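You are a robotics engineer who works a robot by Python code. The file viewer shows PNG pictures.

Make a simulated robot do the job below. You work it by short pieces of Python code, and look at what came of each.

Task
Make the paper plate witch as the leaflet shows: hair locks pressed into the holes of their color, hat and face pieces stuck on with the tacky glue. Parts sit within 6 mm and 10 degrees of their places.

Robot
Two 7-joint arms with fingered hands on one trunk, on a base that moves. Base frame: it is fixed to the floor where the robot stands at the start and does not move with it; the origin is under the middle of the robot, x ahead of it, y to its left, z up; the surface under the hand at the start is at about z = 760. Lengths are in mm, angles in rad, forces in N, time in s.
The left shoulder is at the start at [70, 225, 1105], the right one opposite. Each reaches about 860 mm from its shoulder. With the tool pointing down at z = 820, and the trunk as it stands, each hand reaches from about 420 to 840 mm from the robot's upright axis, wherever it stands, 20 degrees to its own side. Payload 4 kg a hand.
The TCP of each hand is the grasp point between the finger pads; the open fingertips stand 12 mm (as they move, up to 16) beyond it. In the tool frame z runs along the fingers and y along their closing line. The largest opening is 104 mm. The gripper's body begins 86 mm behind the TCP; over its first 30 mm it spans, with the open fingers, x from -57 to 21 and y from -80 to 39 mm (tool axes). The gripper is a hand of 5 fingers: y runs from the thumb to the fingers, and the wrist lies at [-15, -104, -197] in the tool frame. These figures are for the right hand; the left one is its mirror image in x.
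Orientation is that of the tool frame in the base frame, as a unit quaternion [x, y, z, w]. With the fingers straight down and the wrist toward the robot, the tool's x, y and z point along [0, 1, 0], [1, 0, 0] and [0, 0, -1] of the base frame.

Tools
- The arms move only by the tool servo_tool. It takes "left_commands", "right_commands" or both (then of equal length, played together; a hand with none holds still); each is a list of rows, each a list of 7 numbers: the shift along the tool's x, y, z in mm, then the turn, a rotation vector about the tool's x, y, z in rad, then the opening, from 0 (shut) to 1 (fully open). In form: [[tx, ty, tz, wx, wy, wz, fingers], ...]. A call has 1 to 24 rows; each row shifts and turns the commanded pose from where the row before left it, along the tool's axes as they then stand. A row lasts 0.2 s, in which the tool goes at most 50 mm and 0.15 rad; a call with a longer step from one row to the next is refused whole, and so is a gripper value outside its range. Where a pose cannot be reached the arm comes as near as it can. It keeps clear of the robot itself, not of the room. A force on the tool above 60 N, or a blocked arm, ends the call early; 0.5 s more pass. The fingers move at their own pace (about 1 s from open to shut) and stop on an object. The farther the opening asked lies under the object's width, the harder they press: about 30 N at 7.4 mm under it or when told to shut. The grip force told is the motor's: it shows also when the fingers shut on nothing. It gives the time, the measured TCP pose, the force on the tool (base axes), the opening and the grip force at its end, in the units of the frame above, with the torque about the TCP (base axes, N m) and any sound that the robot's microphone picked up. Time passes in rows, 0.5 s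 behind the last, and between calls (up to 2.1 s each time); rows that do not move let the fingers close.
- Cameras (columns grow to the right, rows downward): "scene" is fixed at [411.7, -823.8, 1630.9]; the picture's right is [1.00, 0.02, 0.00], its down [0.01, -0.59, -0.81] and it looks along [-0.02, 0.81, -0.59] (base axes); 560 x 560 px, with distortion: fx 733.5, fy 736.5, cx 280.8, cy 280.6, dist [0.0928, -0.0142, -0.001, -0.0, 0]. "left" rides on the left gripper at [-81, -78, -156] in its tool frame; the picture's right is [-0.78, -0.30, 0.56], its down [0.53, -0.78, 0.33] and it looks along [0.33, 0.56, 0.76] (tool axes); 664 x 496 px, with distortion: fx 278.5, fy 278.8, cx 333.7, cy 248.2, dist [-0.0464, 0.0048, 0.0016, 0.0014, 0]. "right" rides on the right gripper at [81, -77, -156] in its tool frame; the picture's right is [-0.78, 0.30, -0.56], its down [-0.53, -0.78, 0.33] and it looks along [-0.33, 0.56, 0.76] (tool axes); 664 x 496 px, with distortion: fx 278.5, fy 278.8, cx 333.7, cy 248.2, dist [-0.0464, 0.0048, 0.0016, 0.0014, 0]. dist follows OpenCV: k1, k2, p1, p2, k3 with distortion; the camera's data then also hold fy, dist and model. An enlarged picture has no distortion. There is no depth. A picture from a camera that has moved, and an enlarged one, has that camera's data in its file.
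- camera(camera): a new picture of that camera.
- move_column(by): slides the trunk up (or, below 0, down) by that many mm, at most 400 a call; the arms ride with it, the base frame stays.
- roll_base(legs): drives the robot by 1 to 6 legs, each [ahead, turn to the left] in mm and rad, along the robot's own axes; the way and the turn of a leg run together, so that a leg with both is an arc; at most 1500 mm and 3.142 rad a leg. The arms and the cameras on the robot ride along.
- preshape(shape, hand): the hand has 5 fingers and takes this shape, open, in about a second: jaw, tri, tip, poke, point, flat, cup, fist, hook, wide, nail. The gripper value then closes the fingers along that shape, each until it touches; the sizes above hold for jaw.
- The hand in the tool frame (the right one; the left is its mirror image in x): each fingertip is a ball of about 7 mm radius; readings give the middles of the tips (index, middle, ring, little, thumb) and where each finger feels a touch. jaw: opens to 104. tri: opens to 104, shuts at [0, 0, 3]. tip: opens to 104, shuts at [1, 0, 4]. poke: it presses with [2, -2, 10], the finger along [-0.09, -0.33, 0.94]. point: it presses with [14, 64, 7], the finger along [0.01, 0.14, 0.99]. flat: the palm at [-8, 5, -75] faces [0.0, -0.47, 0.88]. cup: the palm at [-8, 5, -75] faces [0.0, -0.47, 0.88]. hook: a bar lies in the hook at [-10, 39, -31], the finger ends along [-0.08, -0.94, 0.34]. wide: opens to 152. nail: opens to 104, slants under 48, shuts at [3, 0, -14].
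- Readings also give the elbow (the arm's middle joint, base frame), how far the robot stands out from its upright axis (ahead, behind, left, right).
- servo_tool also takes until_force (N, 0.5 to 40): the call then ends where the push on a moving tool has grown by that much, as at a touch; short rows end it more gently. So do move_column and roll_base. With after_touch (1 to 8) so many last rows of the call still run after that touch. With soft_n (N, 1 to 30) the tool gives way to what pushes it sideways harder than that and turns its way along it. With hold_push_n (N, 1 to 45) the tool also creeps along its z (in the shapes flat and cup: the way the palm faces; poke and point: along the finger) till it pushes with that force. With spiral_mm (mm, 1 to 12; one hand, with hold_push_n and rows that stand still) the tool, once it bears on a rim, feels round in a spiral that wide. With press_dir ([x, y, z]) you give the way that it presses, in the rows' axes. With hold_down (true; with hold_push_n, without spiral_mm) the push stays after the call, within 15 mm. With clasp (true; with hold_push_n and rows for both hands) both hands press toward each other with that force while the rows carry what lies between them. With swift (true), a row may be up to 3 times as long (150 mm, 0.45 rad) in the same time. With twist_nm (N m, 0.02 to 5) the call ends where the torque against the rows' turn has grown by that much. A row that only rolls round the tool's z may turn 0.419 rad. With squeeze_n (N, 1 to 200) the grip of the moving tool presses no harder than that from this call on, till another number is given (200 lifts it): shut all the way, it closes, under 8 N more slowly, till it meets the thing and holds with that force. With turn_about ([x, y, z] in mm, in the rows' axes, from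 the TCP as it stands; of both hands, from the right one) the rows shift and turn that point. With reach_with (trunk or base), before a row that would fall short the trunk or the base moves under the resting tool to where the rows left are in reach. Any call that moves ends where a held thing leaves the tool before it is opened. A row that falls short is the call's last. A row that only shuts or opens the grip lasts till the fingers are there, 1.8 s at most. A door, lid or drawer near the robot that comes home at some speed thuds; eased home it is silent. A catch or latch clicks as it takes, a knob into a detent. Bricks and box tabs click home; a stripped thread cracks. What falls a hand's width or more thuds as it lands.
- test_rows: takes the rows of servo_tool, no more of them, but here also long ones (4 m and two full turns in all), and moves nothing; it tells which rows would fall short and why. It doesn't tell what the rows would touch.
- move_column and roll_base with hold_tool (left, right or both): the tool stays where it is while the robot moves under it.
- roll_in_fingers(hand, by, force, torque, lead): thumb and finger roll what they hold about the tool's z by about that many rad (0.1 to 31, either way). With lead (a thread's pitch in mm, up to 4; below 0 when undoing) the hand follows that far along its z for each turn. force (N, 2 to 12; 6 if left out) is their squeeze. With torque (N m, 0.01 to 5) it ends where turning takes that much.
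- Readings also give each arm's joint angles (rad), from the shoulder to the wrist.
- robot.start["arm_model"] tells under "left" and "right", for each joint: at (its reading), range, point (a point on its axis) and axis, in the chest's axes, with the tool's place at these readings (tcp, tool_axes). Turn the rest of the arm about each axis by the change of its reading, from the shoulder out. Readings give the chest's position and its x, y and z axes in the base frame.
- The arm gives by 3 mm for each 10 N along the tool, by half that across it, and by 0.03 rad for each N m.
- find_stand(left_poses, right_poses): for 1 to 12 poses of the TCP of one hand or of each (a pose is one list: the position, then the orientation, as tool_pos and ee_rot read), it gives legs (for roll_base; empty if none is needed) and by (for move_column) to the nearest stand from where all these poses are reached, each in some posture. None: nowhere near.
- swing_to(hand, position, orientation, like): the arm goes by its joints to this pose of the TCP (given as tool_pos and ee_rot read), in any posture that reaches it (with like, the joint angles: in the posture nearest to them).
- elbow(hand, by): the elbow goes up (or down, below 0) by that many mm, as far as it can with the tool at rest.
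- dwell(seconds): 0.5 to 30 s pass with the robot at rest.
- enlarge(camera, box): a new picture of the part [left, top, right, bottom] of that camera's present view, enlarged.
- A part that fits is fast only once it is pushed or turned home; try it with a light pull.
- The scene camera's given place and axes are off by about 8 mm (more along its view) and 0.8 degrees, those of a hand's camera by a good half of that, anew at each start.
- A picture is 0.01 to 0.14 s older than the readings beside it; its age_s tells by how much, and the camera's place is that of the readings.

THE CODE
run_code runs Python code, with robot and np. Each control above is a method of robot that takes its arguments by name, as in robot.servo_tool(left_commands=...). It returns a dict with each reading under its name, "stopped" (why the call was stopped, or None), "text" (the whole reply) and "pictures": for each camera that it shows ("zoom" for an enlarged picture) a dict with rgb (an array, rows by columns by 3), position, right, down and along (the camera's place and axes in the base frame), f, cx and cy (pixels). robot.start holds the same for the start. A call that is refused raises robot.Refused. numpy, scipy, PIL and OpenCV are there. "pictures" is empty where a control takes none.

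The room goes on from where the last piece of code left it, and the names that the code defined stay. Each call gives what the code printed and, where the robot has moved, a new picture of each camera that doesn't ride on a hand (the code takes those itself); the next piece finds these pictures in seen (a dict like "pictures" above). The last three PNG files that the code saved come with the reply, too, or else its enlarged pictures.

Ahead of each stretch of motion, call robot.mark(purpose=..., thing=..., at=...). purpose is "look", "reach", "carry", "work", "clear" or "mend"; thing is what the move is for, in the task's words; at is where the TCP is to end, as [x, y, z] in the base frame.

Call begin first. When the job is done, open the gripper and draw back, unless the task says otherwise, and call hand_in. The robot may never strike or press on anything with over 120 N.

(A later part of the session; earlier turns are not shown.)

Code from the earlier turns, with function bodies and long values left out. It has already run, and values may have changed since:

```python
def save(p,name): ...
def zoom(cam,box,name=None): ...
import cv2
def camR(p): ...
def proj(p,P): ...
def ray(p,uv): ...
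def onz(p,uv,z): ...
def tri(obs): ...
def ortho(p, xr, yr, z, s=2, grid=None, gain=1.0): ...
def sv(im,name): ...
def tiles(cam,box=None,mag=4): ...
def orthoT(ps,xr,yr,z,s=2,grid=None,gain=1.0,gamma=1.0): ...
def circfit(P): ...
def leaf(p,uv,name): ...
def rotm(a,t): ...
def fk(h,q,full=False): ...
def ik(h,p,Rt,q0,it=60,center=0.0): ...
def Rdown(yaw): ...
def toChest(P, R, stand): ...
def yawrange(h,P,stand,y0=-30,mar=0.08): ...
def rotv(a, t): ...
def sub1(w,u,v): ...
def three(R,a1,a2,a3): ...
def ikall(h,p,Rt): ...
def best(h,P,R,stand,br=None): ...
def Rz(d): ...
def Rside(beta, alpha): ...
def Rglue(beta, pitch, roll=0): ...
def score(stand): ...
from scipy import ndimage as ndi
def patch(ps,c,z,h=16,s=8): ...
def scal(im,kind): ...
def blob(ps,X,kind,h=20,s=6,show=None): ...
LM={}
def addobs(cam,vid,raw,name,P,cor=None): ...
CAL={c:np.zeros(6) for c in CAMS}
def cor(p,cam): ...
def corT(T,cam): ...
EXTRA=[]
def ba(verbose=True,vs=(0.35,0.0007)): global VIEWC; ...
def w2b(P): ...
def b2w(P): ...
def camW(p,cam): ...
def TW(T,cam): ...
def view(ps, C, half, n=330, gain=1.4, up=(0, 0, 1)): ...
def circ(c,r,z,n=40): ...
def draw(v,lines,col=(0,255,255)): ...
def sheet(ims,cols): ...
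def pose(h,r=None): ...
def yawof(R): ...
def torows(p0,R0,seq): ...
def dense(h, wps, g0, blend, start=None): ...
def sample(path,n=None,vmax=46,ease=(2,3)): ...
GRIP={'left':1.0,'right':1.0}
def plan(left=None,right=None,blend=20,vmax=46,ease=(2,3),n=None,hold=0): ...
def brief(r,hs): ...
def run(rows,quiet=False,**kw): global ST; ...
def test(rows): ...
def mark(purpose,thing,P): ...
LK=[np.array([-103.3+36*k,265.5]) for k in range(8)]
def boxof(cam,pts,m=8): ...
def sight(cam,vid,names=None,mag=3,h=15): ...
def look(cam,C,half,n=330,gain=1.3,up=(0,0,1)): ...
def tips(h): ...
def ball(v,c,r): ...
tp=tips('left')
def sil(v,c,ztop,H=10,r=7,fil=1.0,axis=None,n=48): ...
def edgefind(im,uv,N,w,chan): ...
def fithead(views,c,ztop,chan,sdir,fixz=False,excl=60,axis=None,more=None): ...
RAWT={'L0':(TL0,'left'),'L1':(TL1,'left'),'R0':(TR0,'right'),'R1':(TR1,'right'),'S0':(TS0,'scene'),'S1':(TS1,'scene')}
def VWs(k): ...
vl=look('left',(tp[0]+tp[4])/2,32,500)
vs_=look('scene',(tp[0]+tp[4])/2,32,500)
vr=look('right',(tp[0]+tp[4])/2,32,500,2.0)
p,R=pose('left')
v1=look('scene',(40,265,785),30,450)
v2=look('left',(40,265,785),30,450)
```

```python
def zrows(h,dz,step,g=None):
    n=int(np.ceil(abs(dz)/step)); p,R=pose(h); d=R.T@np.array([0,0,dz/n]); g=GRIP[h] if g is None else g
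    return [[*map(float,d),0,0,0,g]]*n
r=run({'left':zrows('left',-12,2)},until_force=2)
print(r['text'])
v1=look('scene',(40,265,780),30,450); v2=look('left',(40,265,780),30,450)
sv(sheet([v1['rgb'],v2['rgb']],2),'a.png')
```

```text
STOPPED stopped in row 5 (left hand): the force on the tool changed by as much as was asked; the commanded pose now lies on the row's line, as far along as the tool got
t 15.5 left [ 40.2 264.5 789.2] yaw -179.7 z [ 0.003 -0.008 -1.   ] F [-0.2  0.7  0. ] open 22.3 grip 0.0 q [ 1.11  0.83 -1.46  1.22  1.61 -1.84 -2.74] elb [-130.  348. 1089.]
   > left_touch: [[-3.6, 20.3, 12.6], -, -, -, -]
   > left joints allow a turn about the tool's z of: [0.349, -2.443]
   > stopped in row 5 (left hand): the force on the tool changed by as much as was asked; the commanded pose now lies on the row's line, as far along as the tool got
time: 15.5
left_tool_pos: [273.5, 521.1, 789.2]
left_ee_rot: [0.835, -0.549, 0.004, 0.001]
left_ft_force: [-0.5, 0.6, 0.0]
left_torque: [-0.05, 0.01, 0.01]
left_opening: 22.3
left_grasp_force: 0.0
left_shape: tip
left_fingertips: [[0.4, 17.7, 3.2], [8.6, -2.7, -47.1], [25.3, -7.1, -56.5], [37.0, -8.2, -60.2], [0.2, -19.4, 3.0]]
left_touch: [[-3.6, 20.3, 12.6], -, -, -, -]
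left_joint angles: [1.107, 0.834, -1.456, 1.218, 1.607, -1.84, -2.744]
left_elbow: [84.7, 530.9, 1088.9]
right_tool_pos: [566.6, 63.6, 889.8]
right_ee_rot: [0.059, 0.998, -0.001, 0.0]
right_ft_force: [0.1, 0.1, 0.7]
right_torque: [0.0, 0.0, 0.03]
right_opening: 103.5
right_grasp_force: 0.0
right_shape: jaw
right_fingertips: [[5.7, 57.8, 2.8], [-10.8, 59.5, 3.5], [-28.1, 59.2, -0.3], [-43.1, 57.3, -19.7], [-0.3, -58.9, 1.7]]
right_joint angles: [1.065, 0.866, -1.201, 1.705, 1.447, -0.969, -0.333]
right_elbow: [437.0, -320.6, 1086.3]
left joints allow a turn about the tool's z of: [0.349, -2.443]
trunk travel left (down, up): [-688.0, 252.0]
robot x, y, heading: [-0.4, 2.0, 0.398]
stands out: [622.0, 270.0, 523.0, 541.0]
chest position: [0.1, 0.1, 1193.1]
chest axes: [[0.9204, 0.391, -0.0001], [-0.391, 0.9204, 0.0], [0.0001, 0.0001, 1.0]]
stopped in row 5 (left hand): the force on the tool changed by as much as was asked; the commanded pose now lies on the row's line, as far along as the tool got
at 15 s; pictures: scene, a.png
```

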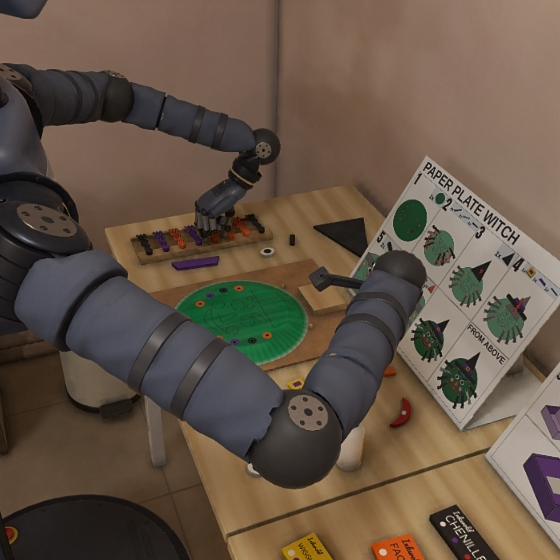

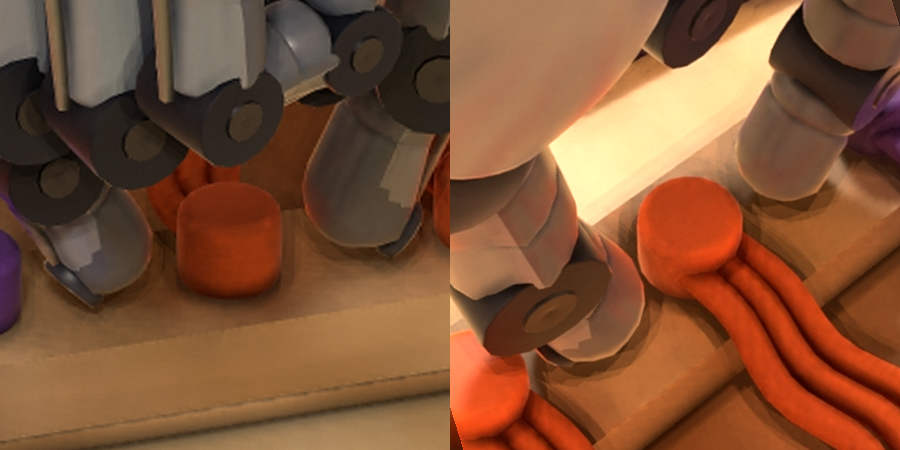

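```python
r=run({'left':[[0,0,0,0,0,0,0.0]]},squeeze_n=14)
print(r['left_fingertips'])
v1=look('scene',(40,265,780),30,450); v2=look('left',(40,265,780),30,450)
sv(sheet([v1['rgb'],v2['rgb']],2),'a.png')
```

```text
t 17.0 left [ 40.1 265.2 789.3] yaw -179.7 z [ 0.003 -0.008 -1.   ] F [ 0.8 -0.7  1.2] open 8.4 grip 6.9 q [ 1.1   0.84 -1.46  1.22  1.61 -1.84 -2.74] elb [-135.  349. 1089.]
   > left_mean force: [-0.41, 0.14, 0.6]
   > left_touch: [[-0.9, 5.6, 4.8], -, -, -, [1.2, -8.2, 3.7]]
   > right_mean force: [-0.01, 0.27, 0.07]
   > left joints allow a turn about the tool's z of: [0.349, -2.443]
[[-1.5, 10.2, 4.6], [9.5, -2.4, -53.0], [24.1, -6.7, -60.9], [34.7, -8.2, -67.0], [0.3, -14.1, 3.2]]
at 17 s; pictures: scene, a.png
```

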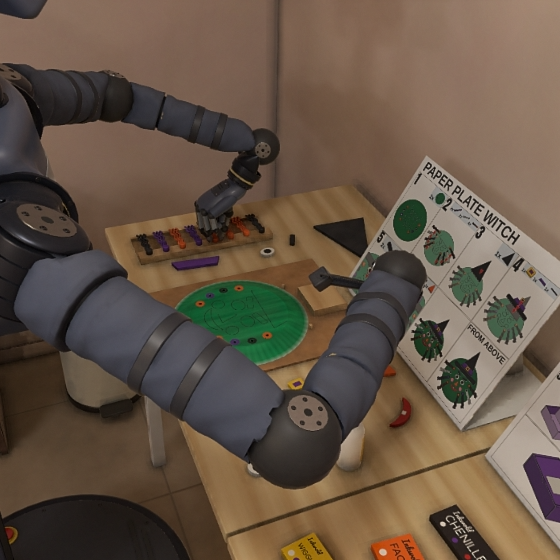

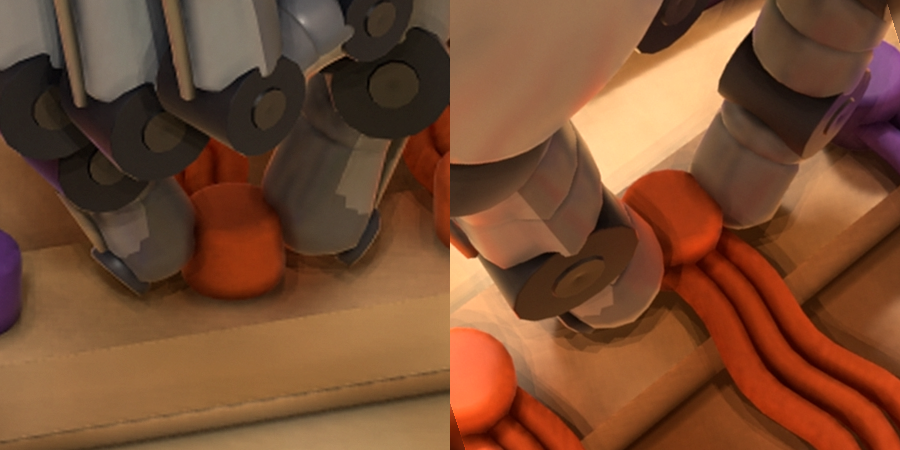

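```python
mark('carry','hair lock',(26,-77,795))
p,R=pose('left')
r=run(plan(left=[(p+[0,0,35],R,0.0)],vmax=9,ease=(2,1)))
print(r['left_fingertips'])
p,R=pose('left')
v1=look('scene',p+[0,20,-12],45,500); v2=look('left',p+[0,30,-12],60,500)
sv(sheet([v1['rgb'],v2['rgb']],2),'a.png')
```

```text
t 18.5 left [ 39.5 264.3 823.7] yaw -179.7 z [ 0.003 -0.008 -1.   ] F [-0.5 -0.3  0.6] open 9.3 grip 6.4 q [ 1.14  0.87 -1.43  1.3   1.63 -1.9  -2.7 ] elb [-138.  356. 1098.]
   > left_touch: [[0.1, 4.7, 3.4], -, -, -, [0.9, -7.6, 2.6]]
   > left joints allow a turn about the tool's z of: [0.349, -2.443]
[[-1.5, 10.2, 4.6], [7.8, -2.3, -58.9], [24.9, -4.8, -64.9], [36.7, -5.8, -70.8], [0.3, -14.1, 3.2]]
at 19 s; pictures: scene, a.png
```

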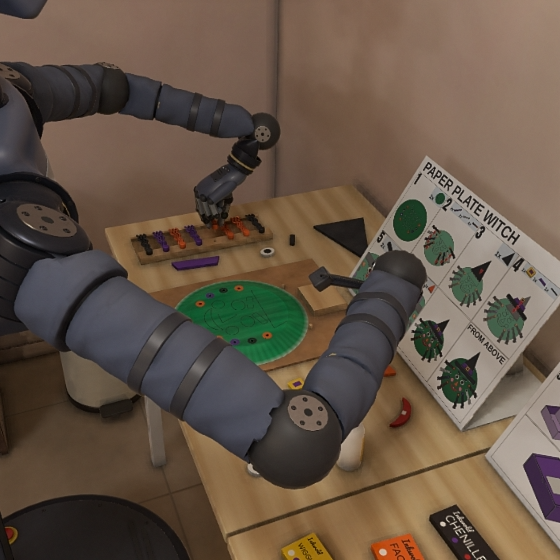

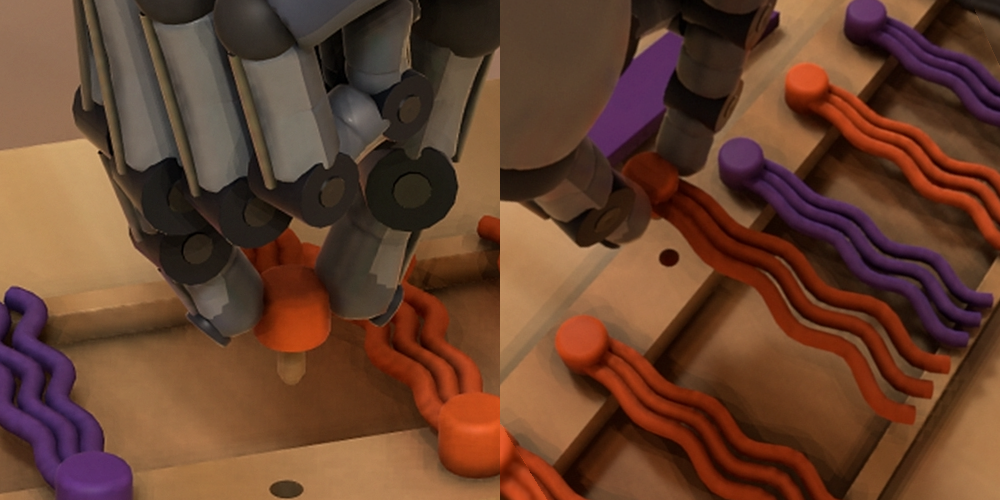

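```python
def raysphere(v,uv,c,r):
    d=ray(v,uv)[0]; o=v['position']-c; b=o@d; q=b*b-o@o+r*r
    return [v['position']+d*(-b+s*np.sqrt(max(q,0))) for s in (-1,1)]
# reference: neighbour in the rack (current calibration frame: rack top 773.2)
print('rack hole',onz(v2,(169,258),773.2),onz(v1,(286,489),773.2))
print('purple mid end',onz(v2,(478,317),775.5))
hc=p+R@np.array([0,-1.5,8.0])-[0,0,3.4]
for uv in [(446,364),(430,389),(412,414)]: print([ (x-hc).round(1) for x in raysphere(v2,uv,hc,82)])
v3=look('scene',p+[0,0,-16],18,500); v4=look('left',p+[0,0,-12],18,500,2.2)
sv(sheet([v3['rgb'],v4['rgb']],2),'a.png')
print(p)
```

```text
rack hole [ 38.36691966 264.43075933 773.2       ] [ 40.06968819 263.66203103 773.2       ]
purple mid end [  4.15862386 347.29315992 775.5       ]
[array([-2.3, 82.4,  1.1]), array([-2.3, 82.4,  1.1])]
[array([ 3.7, 82.3, -1.5]), array([ 3.7, 82.3, -1.5])]
[array([10. , 81.8, -3.8]), array([10. , 81.8, -3.8])]
[ 39.46240943 264.30936087 823.7       ]
at 19 s; pictures: a.png
```

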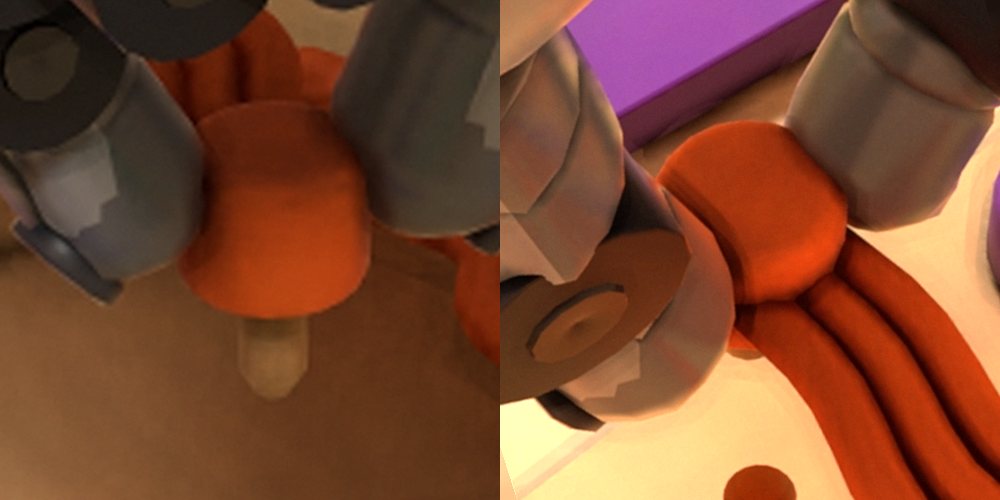

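```python
EXTRA[:]=[('h0',2,782.5,0.3)]
ba()
HW=np.array([b2w(LM['h%d'%i][0]) for i in range(8)]); print(HW.round(1), circfit(HW[:,:2]))
for k in (2,5,6):
    vs=[view(VWs(n),(*LK[k],782),16,256,1.0) for n in (['L1','L3','S2']+(['L0'] if k<5 else [])+(['R1'] if k>4 else []))]
    print(k,fithead(vs,LK[k],786,'orange',90))
p,R=pose('left')
v3=look('scene',p+[0,0,-12],18,500,1.0); v4=look('left',p+[0,0,-8],18,500,1.5)
x,e,b=fithead([v3,v4],p[:2]+[1.3,0],p[2]-2.6,'orange',90,excl=40); print(x,e,b,'tool',(R.T@(x-p)).round(1))
def lockl(x,Rl=np.eye(3)): return [circ((0,0),r,z)@Rl.T+x for r,z in [(6,0),(7,-1),(7,-10),(2.5,-17),(1,-20)]]
sv(sheet([draw(v,lockl(x)) for v in (v3,v4)],2),'a.png')
```

```text
left [-2.3 -2.3 -1.6] [0.19 0.15 0.12] sd [0.7 1.1 0.7]
right [-0.1 -1.4 -2.9] [-0.33 -0.16 -0.06] sd [0.7 0.6 0.8]
scene [ 7.3 -6.2  1.6] [ 0.36  1.04 -0.6 ] sd [3.6 3.  2.8]
bk [450.   94.3 767. ] [0.5 0.5 0.5]
eyeL [387.7 500.2 767. ] [0.4 0.4 0.5]
eyeR [391.1 -84.6 766.9] [0.7 0.8 0.7]
h0 [336.2 342.8 782.4] [0.3 0.4 0.3]
h1 [306.4 335.  782.4] [0.3 0.4 0.3]
h2 [281.7 316.4 782.4] [0.3 0.4 0.3]
h3 [265.7 289.9 782.4] [0.3 0.4 0.3]
h4 [395.7 202.  782.4] [0.4 0.4 0.3]
h5 [369.3 186.2 782.4] [0.4 0.5 0.3]
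h6 [338.8 181.4 782.4] [0.4 0.5 0.3]
h7 [308.8 188.4 782.4] [0.4 0.5 0.3]
tooth [623.4  34.2 766.5] [0.6 0.8 0.8]
res 0.09 [('L2', 'h0', np.float64(0.28)), ('L0', 'tooth', np.float64(0.26)), ('L0', 'eyeL', np.float64(0.24)), ('R2', 'bk', np.float64(0.22))]
[[ 28.   75.9 782.4]
 [ -2.5  80.4 782.4]
 [-32.6  73.  782.4]
 [-57.7  55.  782.4]
 [ 27.4 -76.9 782.4]
 [ -3.1 -81.1 782.4]
 [-33.  -73.6 782.4]
 [-57.9 -55.3 782.4]] (array([ 1.35262976, -0.36440429]), np.float64(80.84775563953427))
2 (array([-31.62850493, 265.04515151, 786.40308642]), np.float64(0.23227612332867173), np.float64(-0.28506792164028677))
5 (array([ 76.22579963, 264.77808173, 786.50048166]), np.float64(0.18795499874524832), np.float64(-0.1223292607786349))
6 (array([112.17387652, 264.57430401, 786.50550022]), np.float64(0.1743787011069617), np.float64(-0.143444793630825))
[ 39.70666133 263.3550183  819.99240332] 0.34728571258715824 0.13962558721294108 tool [ 0.9 -0.2  3.7]
at 19 s; pictures: a.png
```

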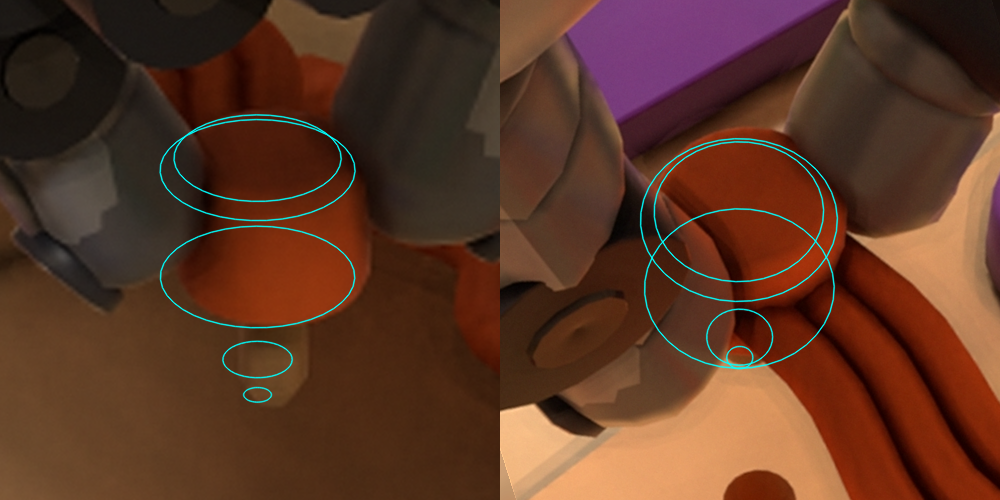

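```python
PEG=np.array([0.3,-1.2,0]); ZP=782.5
PHI=[98,118,138,158,-98,-118,-138,-158]
def over(i,yaw,z): 
    return np.r_[HW[i,:2]-(Rdown(yaw)@PEG)[:2],z]
p,R=pose('left'); tg=over(4,-8,812)
rows=plan(left=[((p[0],p[1]-30,850),Rdown(-160),0),((tg[0],tg[1]+10,850),Rdown(-15),0,145),(tg,Rdown(-8),0)],vmax=48); print(len(rows['left'])); test(rows)
```

```text
23
test: every row is in reach
left fingertips at the last pose, as now bent (base frame): [[406.0, 203.0, 807.0], [392.0, 209.0, 870.0], [385.0, 224.0, 876.0], [381.0, 236.0, 882.0], [382.0, 198.0, 808.0]]
at 19 s; pictures: scene
```

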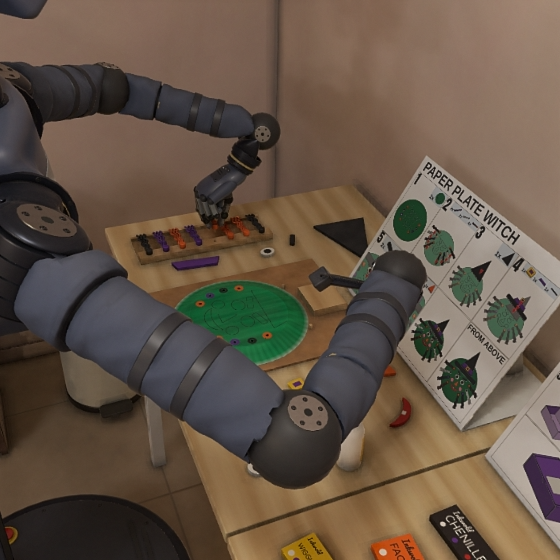

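```python
r=run(rows)
def look3(C,half=25,cams=('left','scene','right'),n=400,gain=1.4):
    out=[]
    for c in cams:
        try: out.append(look(c,C,half,n,gain))
        except Exception as e: print(c,'no view')
    return out
p,R=pose('left'); x=p+R@(PEG+[0,0,2.6]); print('peg',x.round(1),'hole',HW[4].round(1))
V3=look3(HW[4]+[0,0,12]); sv(sheet([draw(v,lockl(x)+[circ(HW[4],8.7,ZP),circ(HW[4],2.7,ZP)]) for v in V3],3),'a.png')
q=sight('left','L4'); save(q,'b.png')
```

```text
t 23.6 left [ 27.  -76.8 810.1] yaw -8.2 z [-0.003  0.001 -1.   ] F [-0.7  0.2  0. ] open 10.0 grip 6.2 q [ 0.75  0.49 -1.33  2.05  0.24 -1.51  1.24] elb [-138.  255.  977.]
   > left_touch: [[0.1, 5.2, 3.4], -, -, -, [0.4, -7.9, 3.3]]
   > left joints allow a turn about the tool's z of: [4.189, -0.698]
peg [ 25.9 -76.3 807.5] hole [ 27.4 -76.9 782.4]
L4 [('h0', [1.1, -0.3]), ('h1', [1.1, -0.0]), ('h2', [1.1, 0.0]), ('h5', [1.6, -0.3]), ('h6', [1.6, -0.3]), ('h7', [1.5, -0.3]), ('tooth', [0.7, 0.9]), ('bk', [1.6, -0.1])]
at 24 s; pictures: scene, a.png, b.png
```

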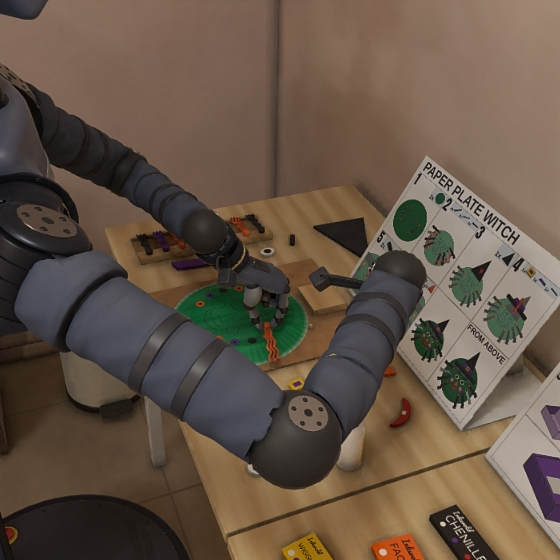

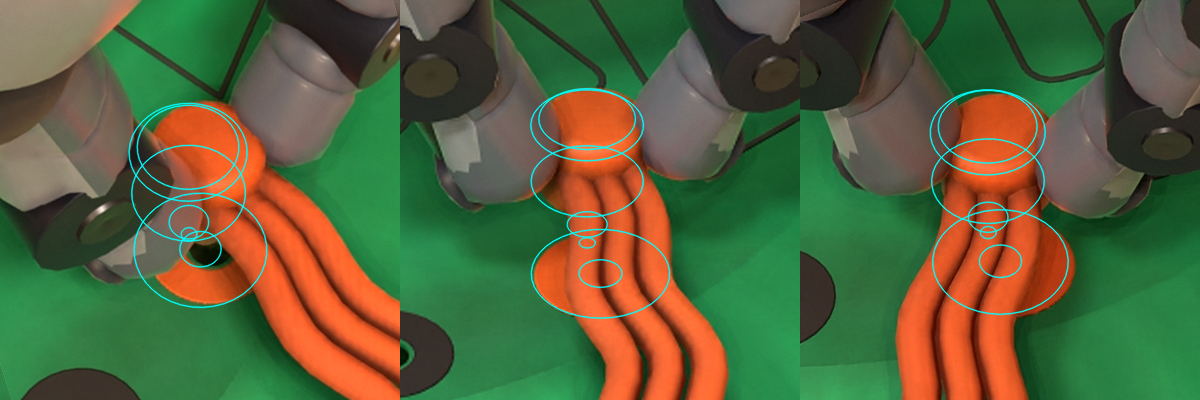

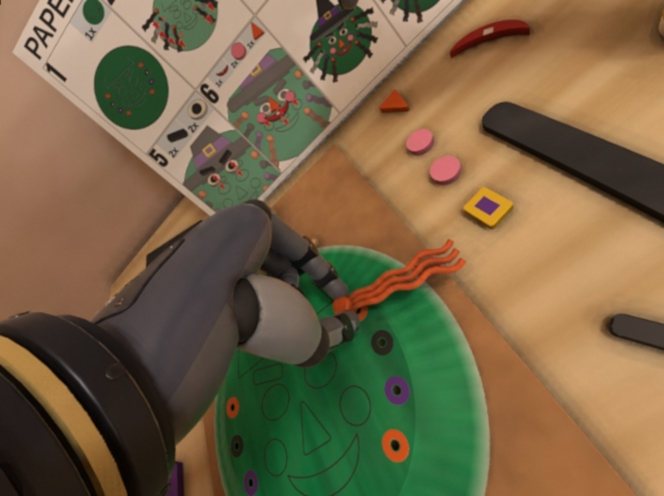

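```python
sight('right','R4'); ba(False); print({k:np.r_[v[:3],np.degrees(v[3:])].round(2) for k,v in VIEWC.items() if k in('L4','R4','L3')}, CAL)
HW=np.array([b2w(LM['h%d'%i][0]) for i in range(8)]); print(HW.round(1))
def lookc(cam,vid,C,half,n=400,gain=1.4):
    if vid in VIEWC:
        old=CAL[cam].copy(); CAL[cam]=old+VIEWC[vid]
        try: return look(cam,C,half,n,gain)
        finally: CAL[cam]=old
    return look(cam,C,half,n,gain)
V3=[lookc(c,i,x+[0,0,-5],14,420) for c,i in [('left','L4'),('scene',''),('right','R4')]]
x2=x+[1.4,0,0]
sv(sheet([draw(v,lockl(x2)[:3]) for v in V3],3),'a.png'); print(x2)
```

```text
R4 [('h5', [1.1, -0.3]), ('h6', [1.0, -0.3]), ('h7', [1.0, -0.3]), ('eyeL', [0.8, 0.0]), ('bk', [1.1, -0.2])]
{'L3': array([-0.2 , -0.1 ,  0.09,  0.01, -0.01,  0.01]), 'L4': array([-0.12,  0.25, -0.34,  0.03,  0.02,  0.03]), 'R4': array([-0.25, -0.16, -0.08, -0.  , -0.02,  0.01])} {'left': array([-2.47325153e+00, -1.01036087e+00, -1.94353687e+00,  5.69767560e-03,
        2.19762339e-03,  8.50459037e-04]), 'right': array([-1.66238291e-02, -1.59613651e+00, -2.99797005e+00, -5.13965067e-03,
       -2.39326197e-03, -1.61409722e-03]), 'scene': array([ 7.47987755e+00, -5.91177700e+00,  1.36459720e+00,  6.76394376e-03,
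        1.83142693e-02, -1.20661059e-02])}
[[ 28.4  76.  782.4]
 [ -2.2  80.4 782.4]
 [-32.2  73.  782.4]
 [-57.3  54.9 782.4]
 [ 27.9 -77.  782.4]
 [ -2.6 -81.2 782.4]
 [-32.5 -73.7 782.4]
 [-57.4 -55.4 782.4]]
[ 27.29824404 -76.29701689 807.50348409]
at 24 s; pictures: a.png
```

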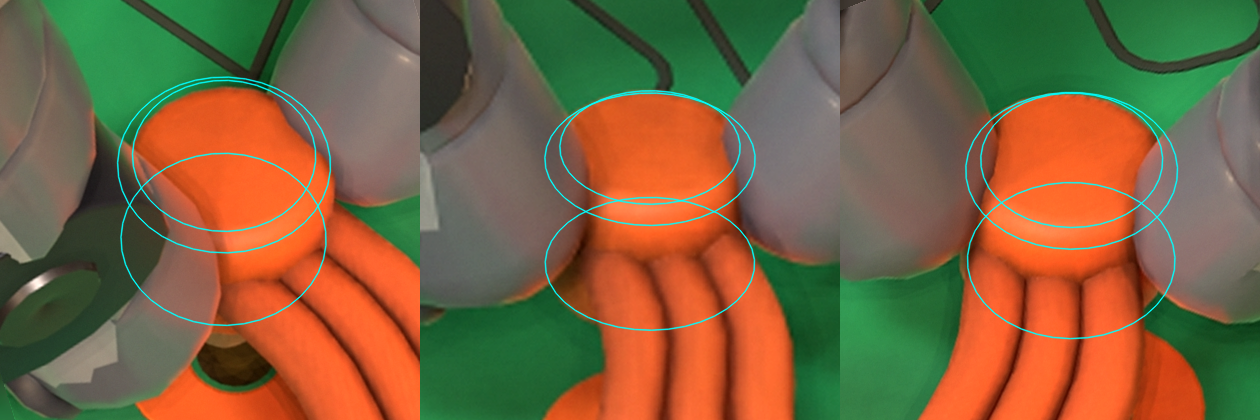

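```python
E=np.array([16,-158,800.])
V3=[lookc(c,i,E,20,400) for c,i in [('left','L4'),('scene',''),('right','R4')]]
sv(sheet([v['rgb'] for v in V3],3),'a.png')
```

```text
at 24 s; pictures: a.png
```

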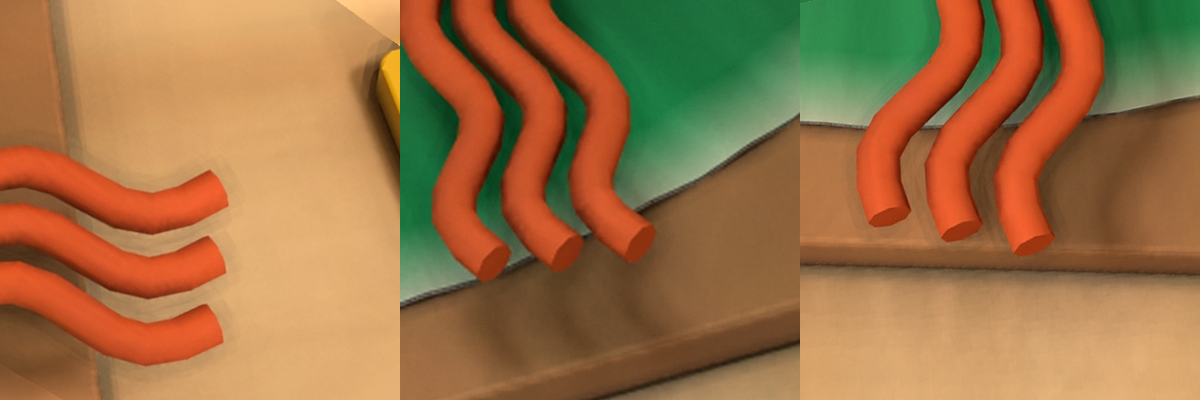

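```python
hd=np.array([27.5,-76.7,807.3])
for a,b,c in [((220,188),(641,243),(1035,245)),((218,255),(567,254),(962,231)),((216,323),(493,264),(890,217))]:
    X,e=tri([(V3[0],a),(V3[1],(b[0]-400,b[1])),(V3[2],(c[0]-800,c[1]))]); d=X-hd; print(X.round(1),np.round(e,1),d.round(1),np.degrees(np.arctan2(d[1],d[0])).round(1),np.hypot(*d[:2]).round(1))
```

```text
[  19.4 -160.5  795. ] [0.2 0.  0.2] [ -8.1 -83.8 -12.3] -95.5 84.2
[  12.  -159.1  795.1] [0.2 0.1 0.2] [-15.5 -82.4 -12.2] -100.7 83.9
[   4.6 -157.8  795.3] [0.1 0.1 0.2] [-22.9 -81.1 -12. ] -105.8 84.2
at 24 s; pictures: none, as the robot has not moved
```

```python
E=np.array([76,347,779.]); V4=[view(VWs(n),E,20,400) for n in ('L3','S2','L1')]
sv(sheet([v['rgb'] for v in V4],3),'a.png')
```

```text
at 24 s; pictures: a.png
```

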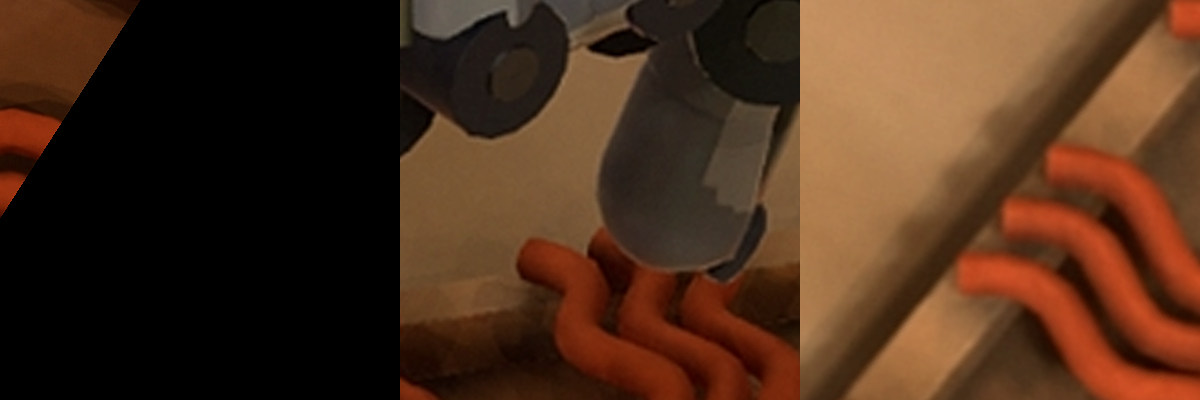

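```python
X,e=tri([(V4[1],(126,259)),(V4[2],(160,274))]); print(X-[76.2,264.8,786.5],e)
print(onz(V4[2],(204,219),X[2])-[76.2,264.8,786.5],onz(V4[2],(248,167),X[2])-[76.2,264.8,786.5])
```

```text
[ -7.63218914  81.98589225 -12.76272546] [np.float64(0.397973955892848), np.float64(0.3979739558928111)]
[  0.29699762  82.06758223 -12.76272546] [  7.59869592  81.95500447 -12.76272546]
at 24 s; pictures: none, as the robot has not moved
```

```python
mark('work','hair lock',(27.4,-77.1,795))
p,R=pose('left'); R2=Rdown(yawof(R)+2.3); p2=p+[0.4,-0.3,-2.5]
seq=[(p2,R2,0)]+[(p2-[0,0,2*k],R2,0) for k in range(1,9)]
r=run({'left':torows(p,R,seq)},until_force=9)
print(r['left_fingertips'])
V3=look3(HW[4]+[0,0,6],20); sv(sheet([draw(v,lockl(HW[4]+[0,0,10])[:3]) for v in V3],3),'a.png')
```

```text
t 25.9 left [ 27.6 -78.  794.2] yaw -6.3 z [-0.003  0.001 -1.   ] F [-1.3 -0.2  3.5] open 10.6 grip 11.4 q [ 0.72  0.48 -1.34  2.01  0.2  -1.5   1.27] elb [-143.  251.  969.]
   > left_touch: [[-1.2, 7.0, 6.0], -, -, -, [-0.2, -8.0, 2.6]]
   > left joints allow a turn about the tool's z of: [4.189, -0.698]
   > heard: snap
[[-1.5, 10.2, 4.6], [7.8, -2.3, -58.9], [26.2, -3.9, -65.4], [36.7, -5.8, -70.8], [0.3, -11.9, 1.5]]
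at 26 s; pictures: scene, a.png
```

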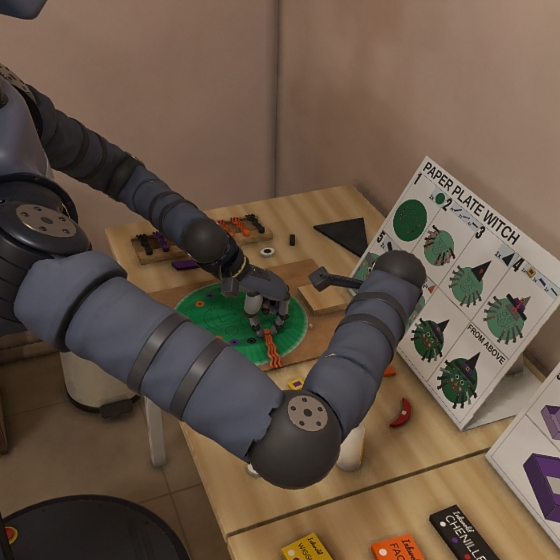

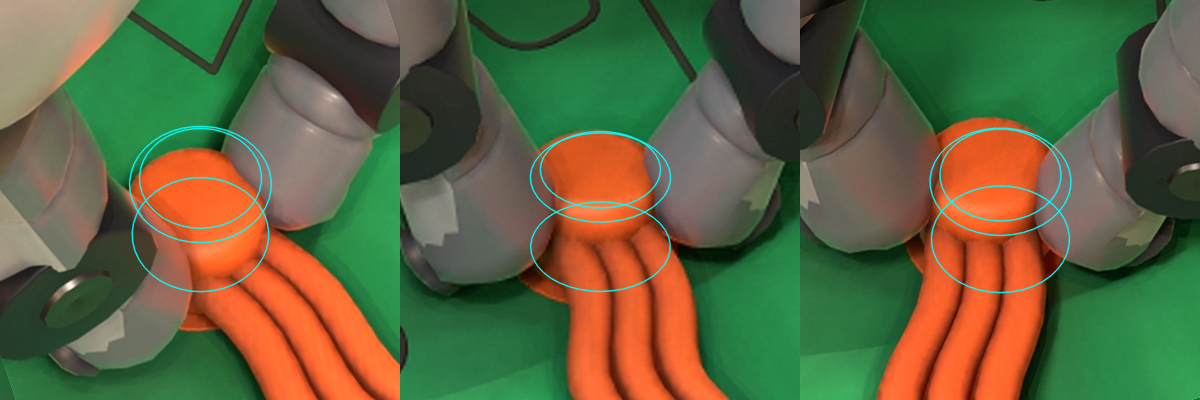

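```python
r=run({'left':[[0,0,1.2,0,0,0,0],[0,0,0,0,0,0,0]]})
Va=look3(HW[4]+[0,0,6],20,('scene','right'))
r=run({'left':[[0,0,-2.4,0,0,0,0],[0,0,-2.4,0,0,0,0],[0,0,0,0,0,0,0]]})
print(r['left_fingertips'])
Vb=look3(HW[4]+[0,0,6],20,('scene','right')); sv(sheet([draw(v,lockl(HW[4]+[0,0,10])[:3]+[circ(HW[4],8.7,ZP)]) for v in Va+Vb],2),'a.png')
```

```text
t 26.4 left [ 27.7 -78.5 794.1] yaw -6.3 z [ 0.001 -0.002 -1.   ] F [-1.2  0.3  6.2] open 9.4 grip 14.3 q [ 0.72  0.48 -1.34  2.01  0.2  -1.5   1.27] elb [-139.  250.  969.]
   > left_touch: [[-1.0, 6.6, 5.4], -, -, -, [0.6, -8.4, 3.5]]
   > left joints allow a turn about the tool's z of: [4.189, -0.698]
t 27.2 left [ 27.3 -77.3 795.1] yaw -6.2 z [-0.004  0.002 -1.   ] F [0.  0.1 1.1] open 9.5 grip 6.8 q [ 0.72  0.48 -1.34  2.01  0.2  -1.51  1.27] elb [-141.  250.  968.]
   > left_touch: [[-0.3, 4.9, 3.2], -, -, -, [0.0, -7.9, 3.3]]
   > left joints allow a turn about the tool's z of: [4.189, -0.698]
[[-1.5, 10.5, 3.8], [7.8, -2.3, -58.9], [26.2, -3.9, -65.4], [36.7, -5.8, -70.8], [-1.2, -12.1, 3.3]]
at 27 s; pictures: scene, a.png
```

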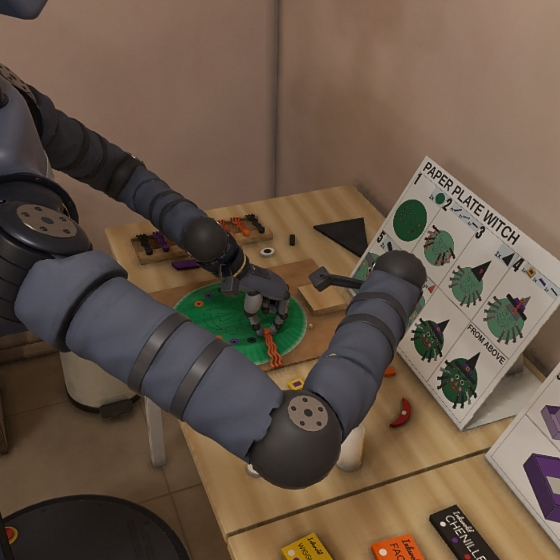

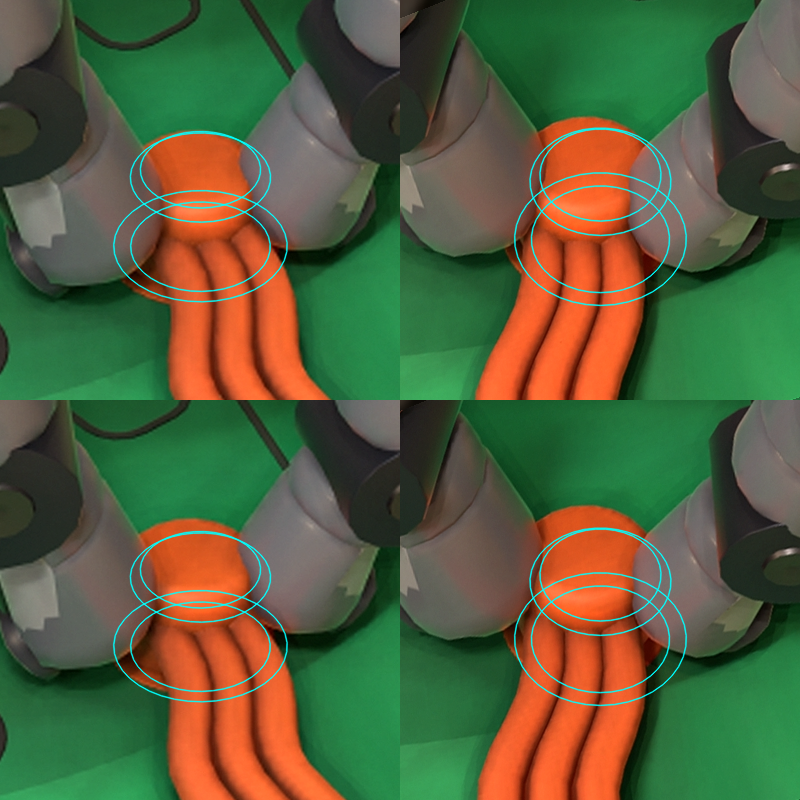

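```python
def VWc(k):
    T,cam=RAWT[k]; old=CAL[cam].copy()
    if k in VIEWC: CAL[cam]=old+VIEWC[k]
    try: return TW(T,cam)
    finally: CAL[cam]=old
def ridge(im,s):
    g=im[...,1].astype(np.float32); g=cv2.GaussianBlur(g,(0,0),0.25*s)
    bg=cv2.morphologyEx(g,cv2.MORPH_CLOSE,cv2.getStructuringElement(cv2.MORPH_ELLIPSE,(int(2.5*s)|1,)*2))
    f=cv2.morphologyEx(im,cv2.MORPH_CLOSE,np.ones((int(2.5*s)|1,)*2,np.uint8)).astype(np.float32)
    green=(f[...,1]>1.25*f[...,0])&(f[...,1]>1.1*f[...,2]); green=ndi.binary_erosion(green,iterations=int(0.6*s)+1)
    return np.where(green,(bg-g)/(bg+8),0).astype(np.float32)
s=5; im=orthoT(VWc('L0'),(-100,100),(-100,100),ZP,s); D=ridge(im,s)
rr,cc=np.nonzero((D>0.17)&(D>=ndi.maximum_filter(D,size=(3,1)))|(D>0.17)&(D>=ndi.maximum_filter(D,size=(1,3))))
OUT=np.c_[100-rr/s,100-cc/s]; OUT=OUT[(np.linalg.norm(OUT[:,None]-HW[None,:,:2],axis=2).min(1)>11)&(np.hypot(*OUT.T)<92)]
HREF=HW.copy(); PC,_=circfit(HREF[:,:2]); d=(HREF[:4]-HREF[4:]).sum(0); PA=np.degrees(np.arctan2(d[1],d[0]))-90; print(len(OUT),PC,PA)
OUTP=(OUT-PC)@Rz(PA)[:2,:2]; HOLP=(HREF[:,:2]-PC)@Rz(PA)[:2,:2]; print(HOLP.round(1))
PLATE=np.array([*PC,PA])
def pl2w(P,pl=None):
    pl=PLATE if pl is None else pl; return np.asarray(P,float)@Rz(pl[2])[:2,:2].T+pl[:2]
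def platefit(T,guess=None,show=None,pts=None):
    from scipy.optimize import minimize
    s=4; im=orthoT(T,(-105,105),(-105,105),ZP,s); D=np.clip(ridge(im,s),0,0.3); x=np.array(PLATE if guess is None else guess,float); pts=OUTP[::2] if pts is None else pts
    for sg in (1.6,0.7,0.3):
        Ds=cv2.GaussianBlur(D,(0,0),sg*s)
        def f(x):
            Q=pl2w(pts,x); return -ndi.map_coordinates(Ds,[(105-Q[:,0])*s,(105-Q[:,1])*s],order=1).mean()
        o=minimize(f,x,method='Nelder-Mead',options=dict(initial_simplex=x+np.r_[np.zeros((1,3)),np.eye(3)*sg],xatol=0.02,fatol=1e-6)); x=o.x
    Q=pl2w(pts,x); vis=(ndi.map_coordinates(D,[(105-Q[:,0])*s,(105-Q[:,1])*s],order=1)>0.1).mean()
    if show:
        im=np.clip(im*1.4,0,255).astype(np.uint8); Q=pl2w(pts[::4],x); im[((105-Q[:,0])*s).round().astype(int),((105-Q[:,1])*s).round().astype(int)]=(255,255,0); sv(im,show)
    return x,round(vis,2)
def platetiles(cam,mag=None,R_=70):
    p,b=boxof(cam,circ((0,0),R_,ZP),2); T=TW(tiles(cam,b,mag or {'scene':5,'left':2,'right':3}[cam]),cam); return T+[p]
def release(g,dn=0.0): return [[0,0,dn,0,0,0,0.0]]*(dn!=0)+[[0,0,0,0,0,0,g]]
LK=[np.array([-103.2+35.95*k,265.2-0.1*k]) for k in range(8)]
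mark('clear','hair lock',(27,-77,835))
r=run({'left':release(0.2,1.3)},quiet=True)
mark('reach','hair lock',(*LK[0],808))
p,R=pose('left')
rows=plan(left=[(p+[0,0,30],R,0.2),((*(LK[0]+[0,-10]),845),Rdown(-176),0.2,-170),((*LK[0],808),Rdown(-180),0.2)],vmax=48,blend=15); print(len(rows['left'])); test(rows)
for c in ['left','scene','right']: print(c,platefit(platetiles(c),show='a.png' if c=='left' else None))
```

```text
4973 [ 1.77645502 -0.39627854] -0.13003355929937754
[[ 26.4  76.4]
 [ -4.1  80.8]
 [-34.1  73.3]
 [-59.2  55.2]
 [ 26.3 -76.5]
 [ -4.2 -80.8]
 [-34.1 -73.4]
 [-59.1 -55.2]]
24
test: every row is in reach
left fingertips at the last pose, as now bent (base frame): [[125.0, 458.0, 803.0], [147.0, 459.0, 858.0], [157.0, 445.0, 865.0], [163.0, 435.0, 872.0], [158.0, 472.0, 804.0]]
left (array([-1.40728293, -2.59230784,  0.87150002]), np.float64(0.65))
scene (array([-0.16025434, -0.87438758,  0.77723887]), np.float64(0.63))
right (array([-0.57247488,  0.50137974,  0.866208  ]), np.float64(0.46))
at 29 s; pictures: scene, a.png
```

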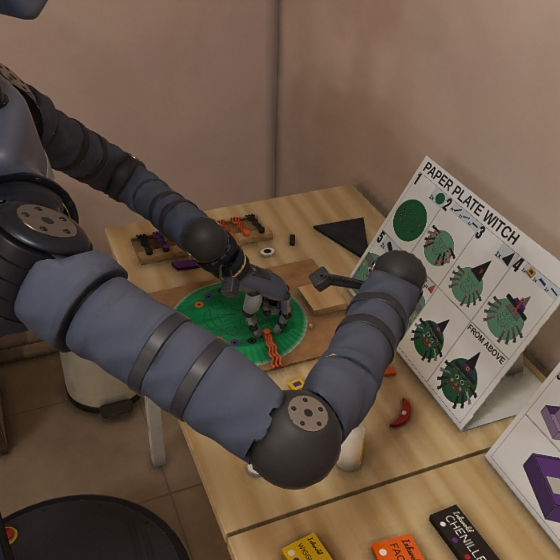

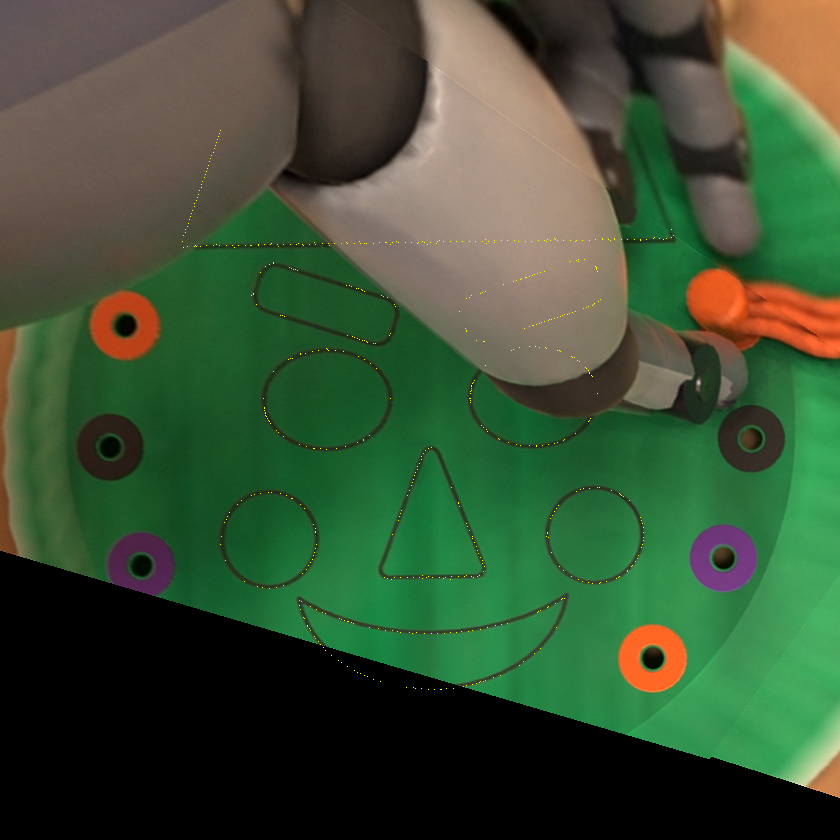

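```python
r=run(rows)
COL=['black','purple','orange','purple','orange','orange','orange','black']
def seehead(k,name='a.png'):
    v=look('left',(*LK[k],781),22,400,1.0); x,e,b=fithead([v],LK[k],786.5,COL[k],90,True)
    v['rgb']=(255*(v['rgb']/255.)**0.6).astype(np.uint8); print('head',k,x.round(1),round(e,2),round(b,2)); return x,draw(v,lockl(x)[:3])
x,im=seehead(0)
for c in ['scene','right']: print(c,platefit(platetiles(c)))
V3=look3(HW[4]+[0,0,6],20,('scene','right'))
sv(sheet([im]+[draw(v,lockl(np.r_[pl2w(HOLP[4],[-0.3,-0.7,0.8]),ZP+10])[:3]) for v in V3],3),'a.png')
```

```text
t 34.0 left [-102.   264.7  806.1] yaw -179.8 z [ 0.  0. -1.] F [-0.3  0.8  0.5] open 21.7 grip 0.0 q [ 1.06  1.21 -1.56  1.85  1.66 -1.68 -2.5 ] elb [-227.  419. 1129.]
   > left joints allow a turn about the tool's z of: [0.873, -2.269]
head 0 [-102.6  266.1  786.5] 0.07 -0.07
scene (array([-0.15319125, -0.8689891 ,  0.79143833]), np.float64(1.0))
right (array([-0.7716363 ,  0.69014657,  0.8008198 ]), np.float64(1.0))
at 34 s; pictures: scene, a.png
```

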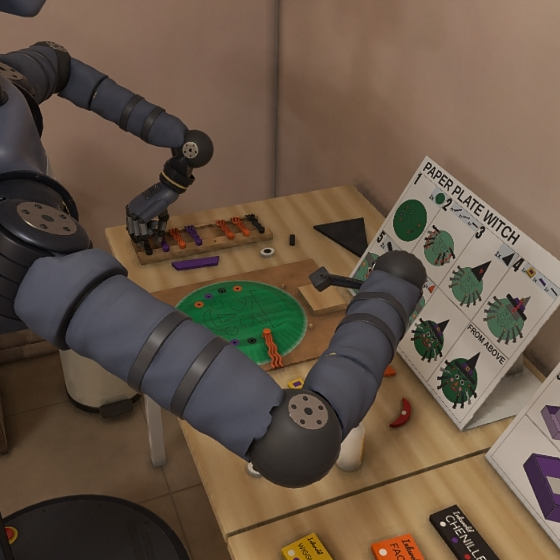

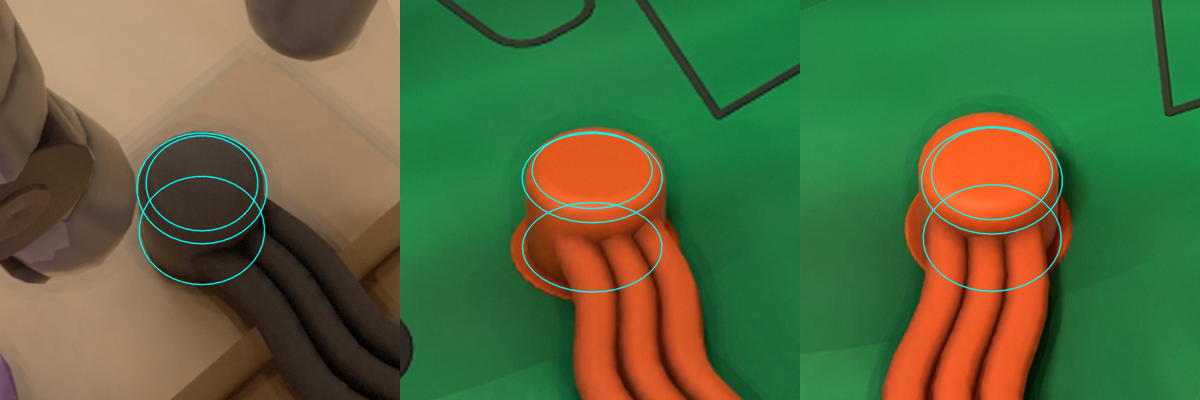

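```python
PEG=np.array([0.2,0.4,0])
def picklock(x,yaw):
    p,R=pose('left'); R2=Rdown(yaw); t=np.r_[x[:2]-(R2@PEG)[:2],0]; g=GRIP['left']
    seq=[(t+[0,0,z],R2,g) for z in (p[2]-5,796,793,791,789.5,788,786.5)]
    rows=torows(p,R,seq)+[[0,0,-0.8,0,0,0,g],[0,0,0,0,0,0,0]]
    mark('reach','hair lock',t+[0,0,790])
    r=run({'left':rows},until_force=1.5,after_touch=2,squeeze_n=14); print(r['left_fingertips']); return r
r=picklock(x,-180)
v2=look('left',(*LK[0],783),20,400,2.0); v1=look('scene',(*LK[0],783),20,400,2.0); sv(sheet([v2['rgb'],v1['rgb']],2),'a.png')
```

```text
t 37.5 left [-102.7  266.1  788.5] yaw -179.8 z [ 0.002  0.001 -1.   ] F [-0.4  0.6  0. ] open 6.8 grip 12.1 q [ 1.03  1.19 -1.57  1.81  1.63 -1.65 -2.51] elb [-226.  416. 1123.]
   > left_mean force: [-0.43, -0.22, 0.88]
   > left_touch: [[-5.2, 6.0, 3.6], -, -, -, [0.9, -4.8, 3.1]]
   > right_mean force: [-0.03, -0.03, 0.02]
   > left joints allow a turn about the tool's z of: [0.873, -2.269]
   > a touch in row 8; it went on from row 9
[[-8.2, 9.9, 4.2], [8.6, -2.7, -53.3], [24.5, -6.4, -61.5], [36.6, -7.9, -66.9], [3.2, -9.7, 1.9]]
at 38 s; pictures: scene, a.png
```

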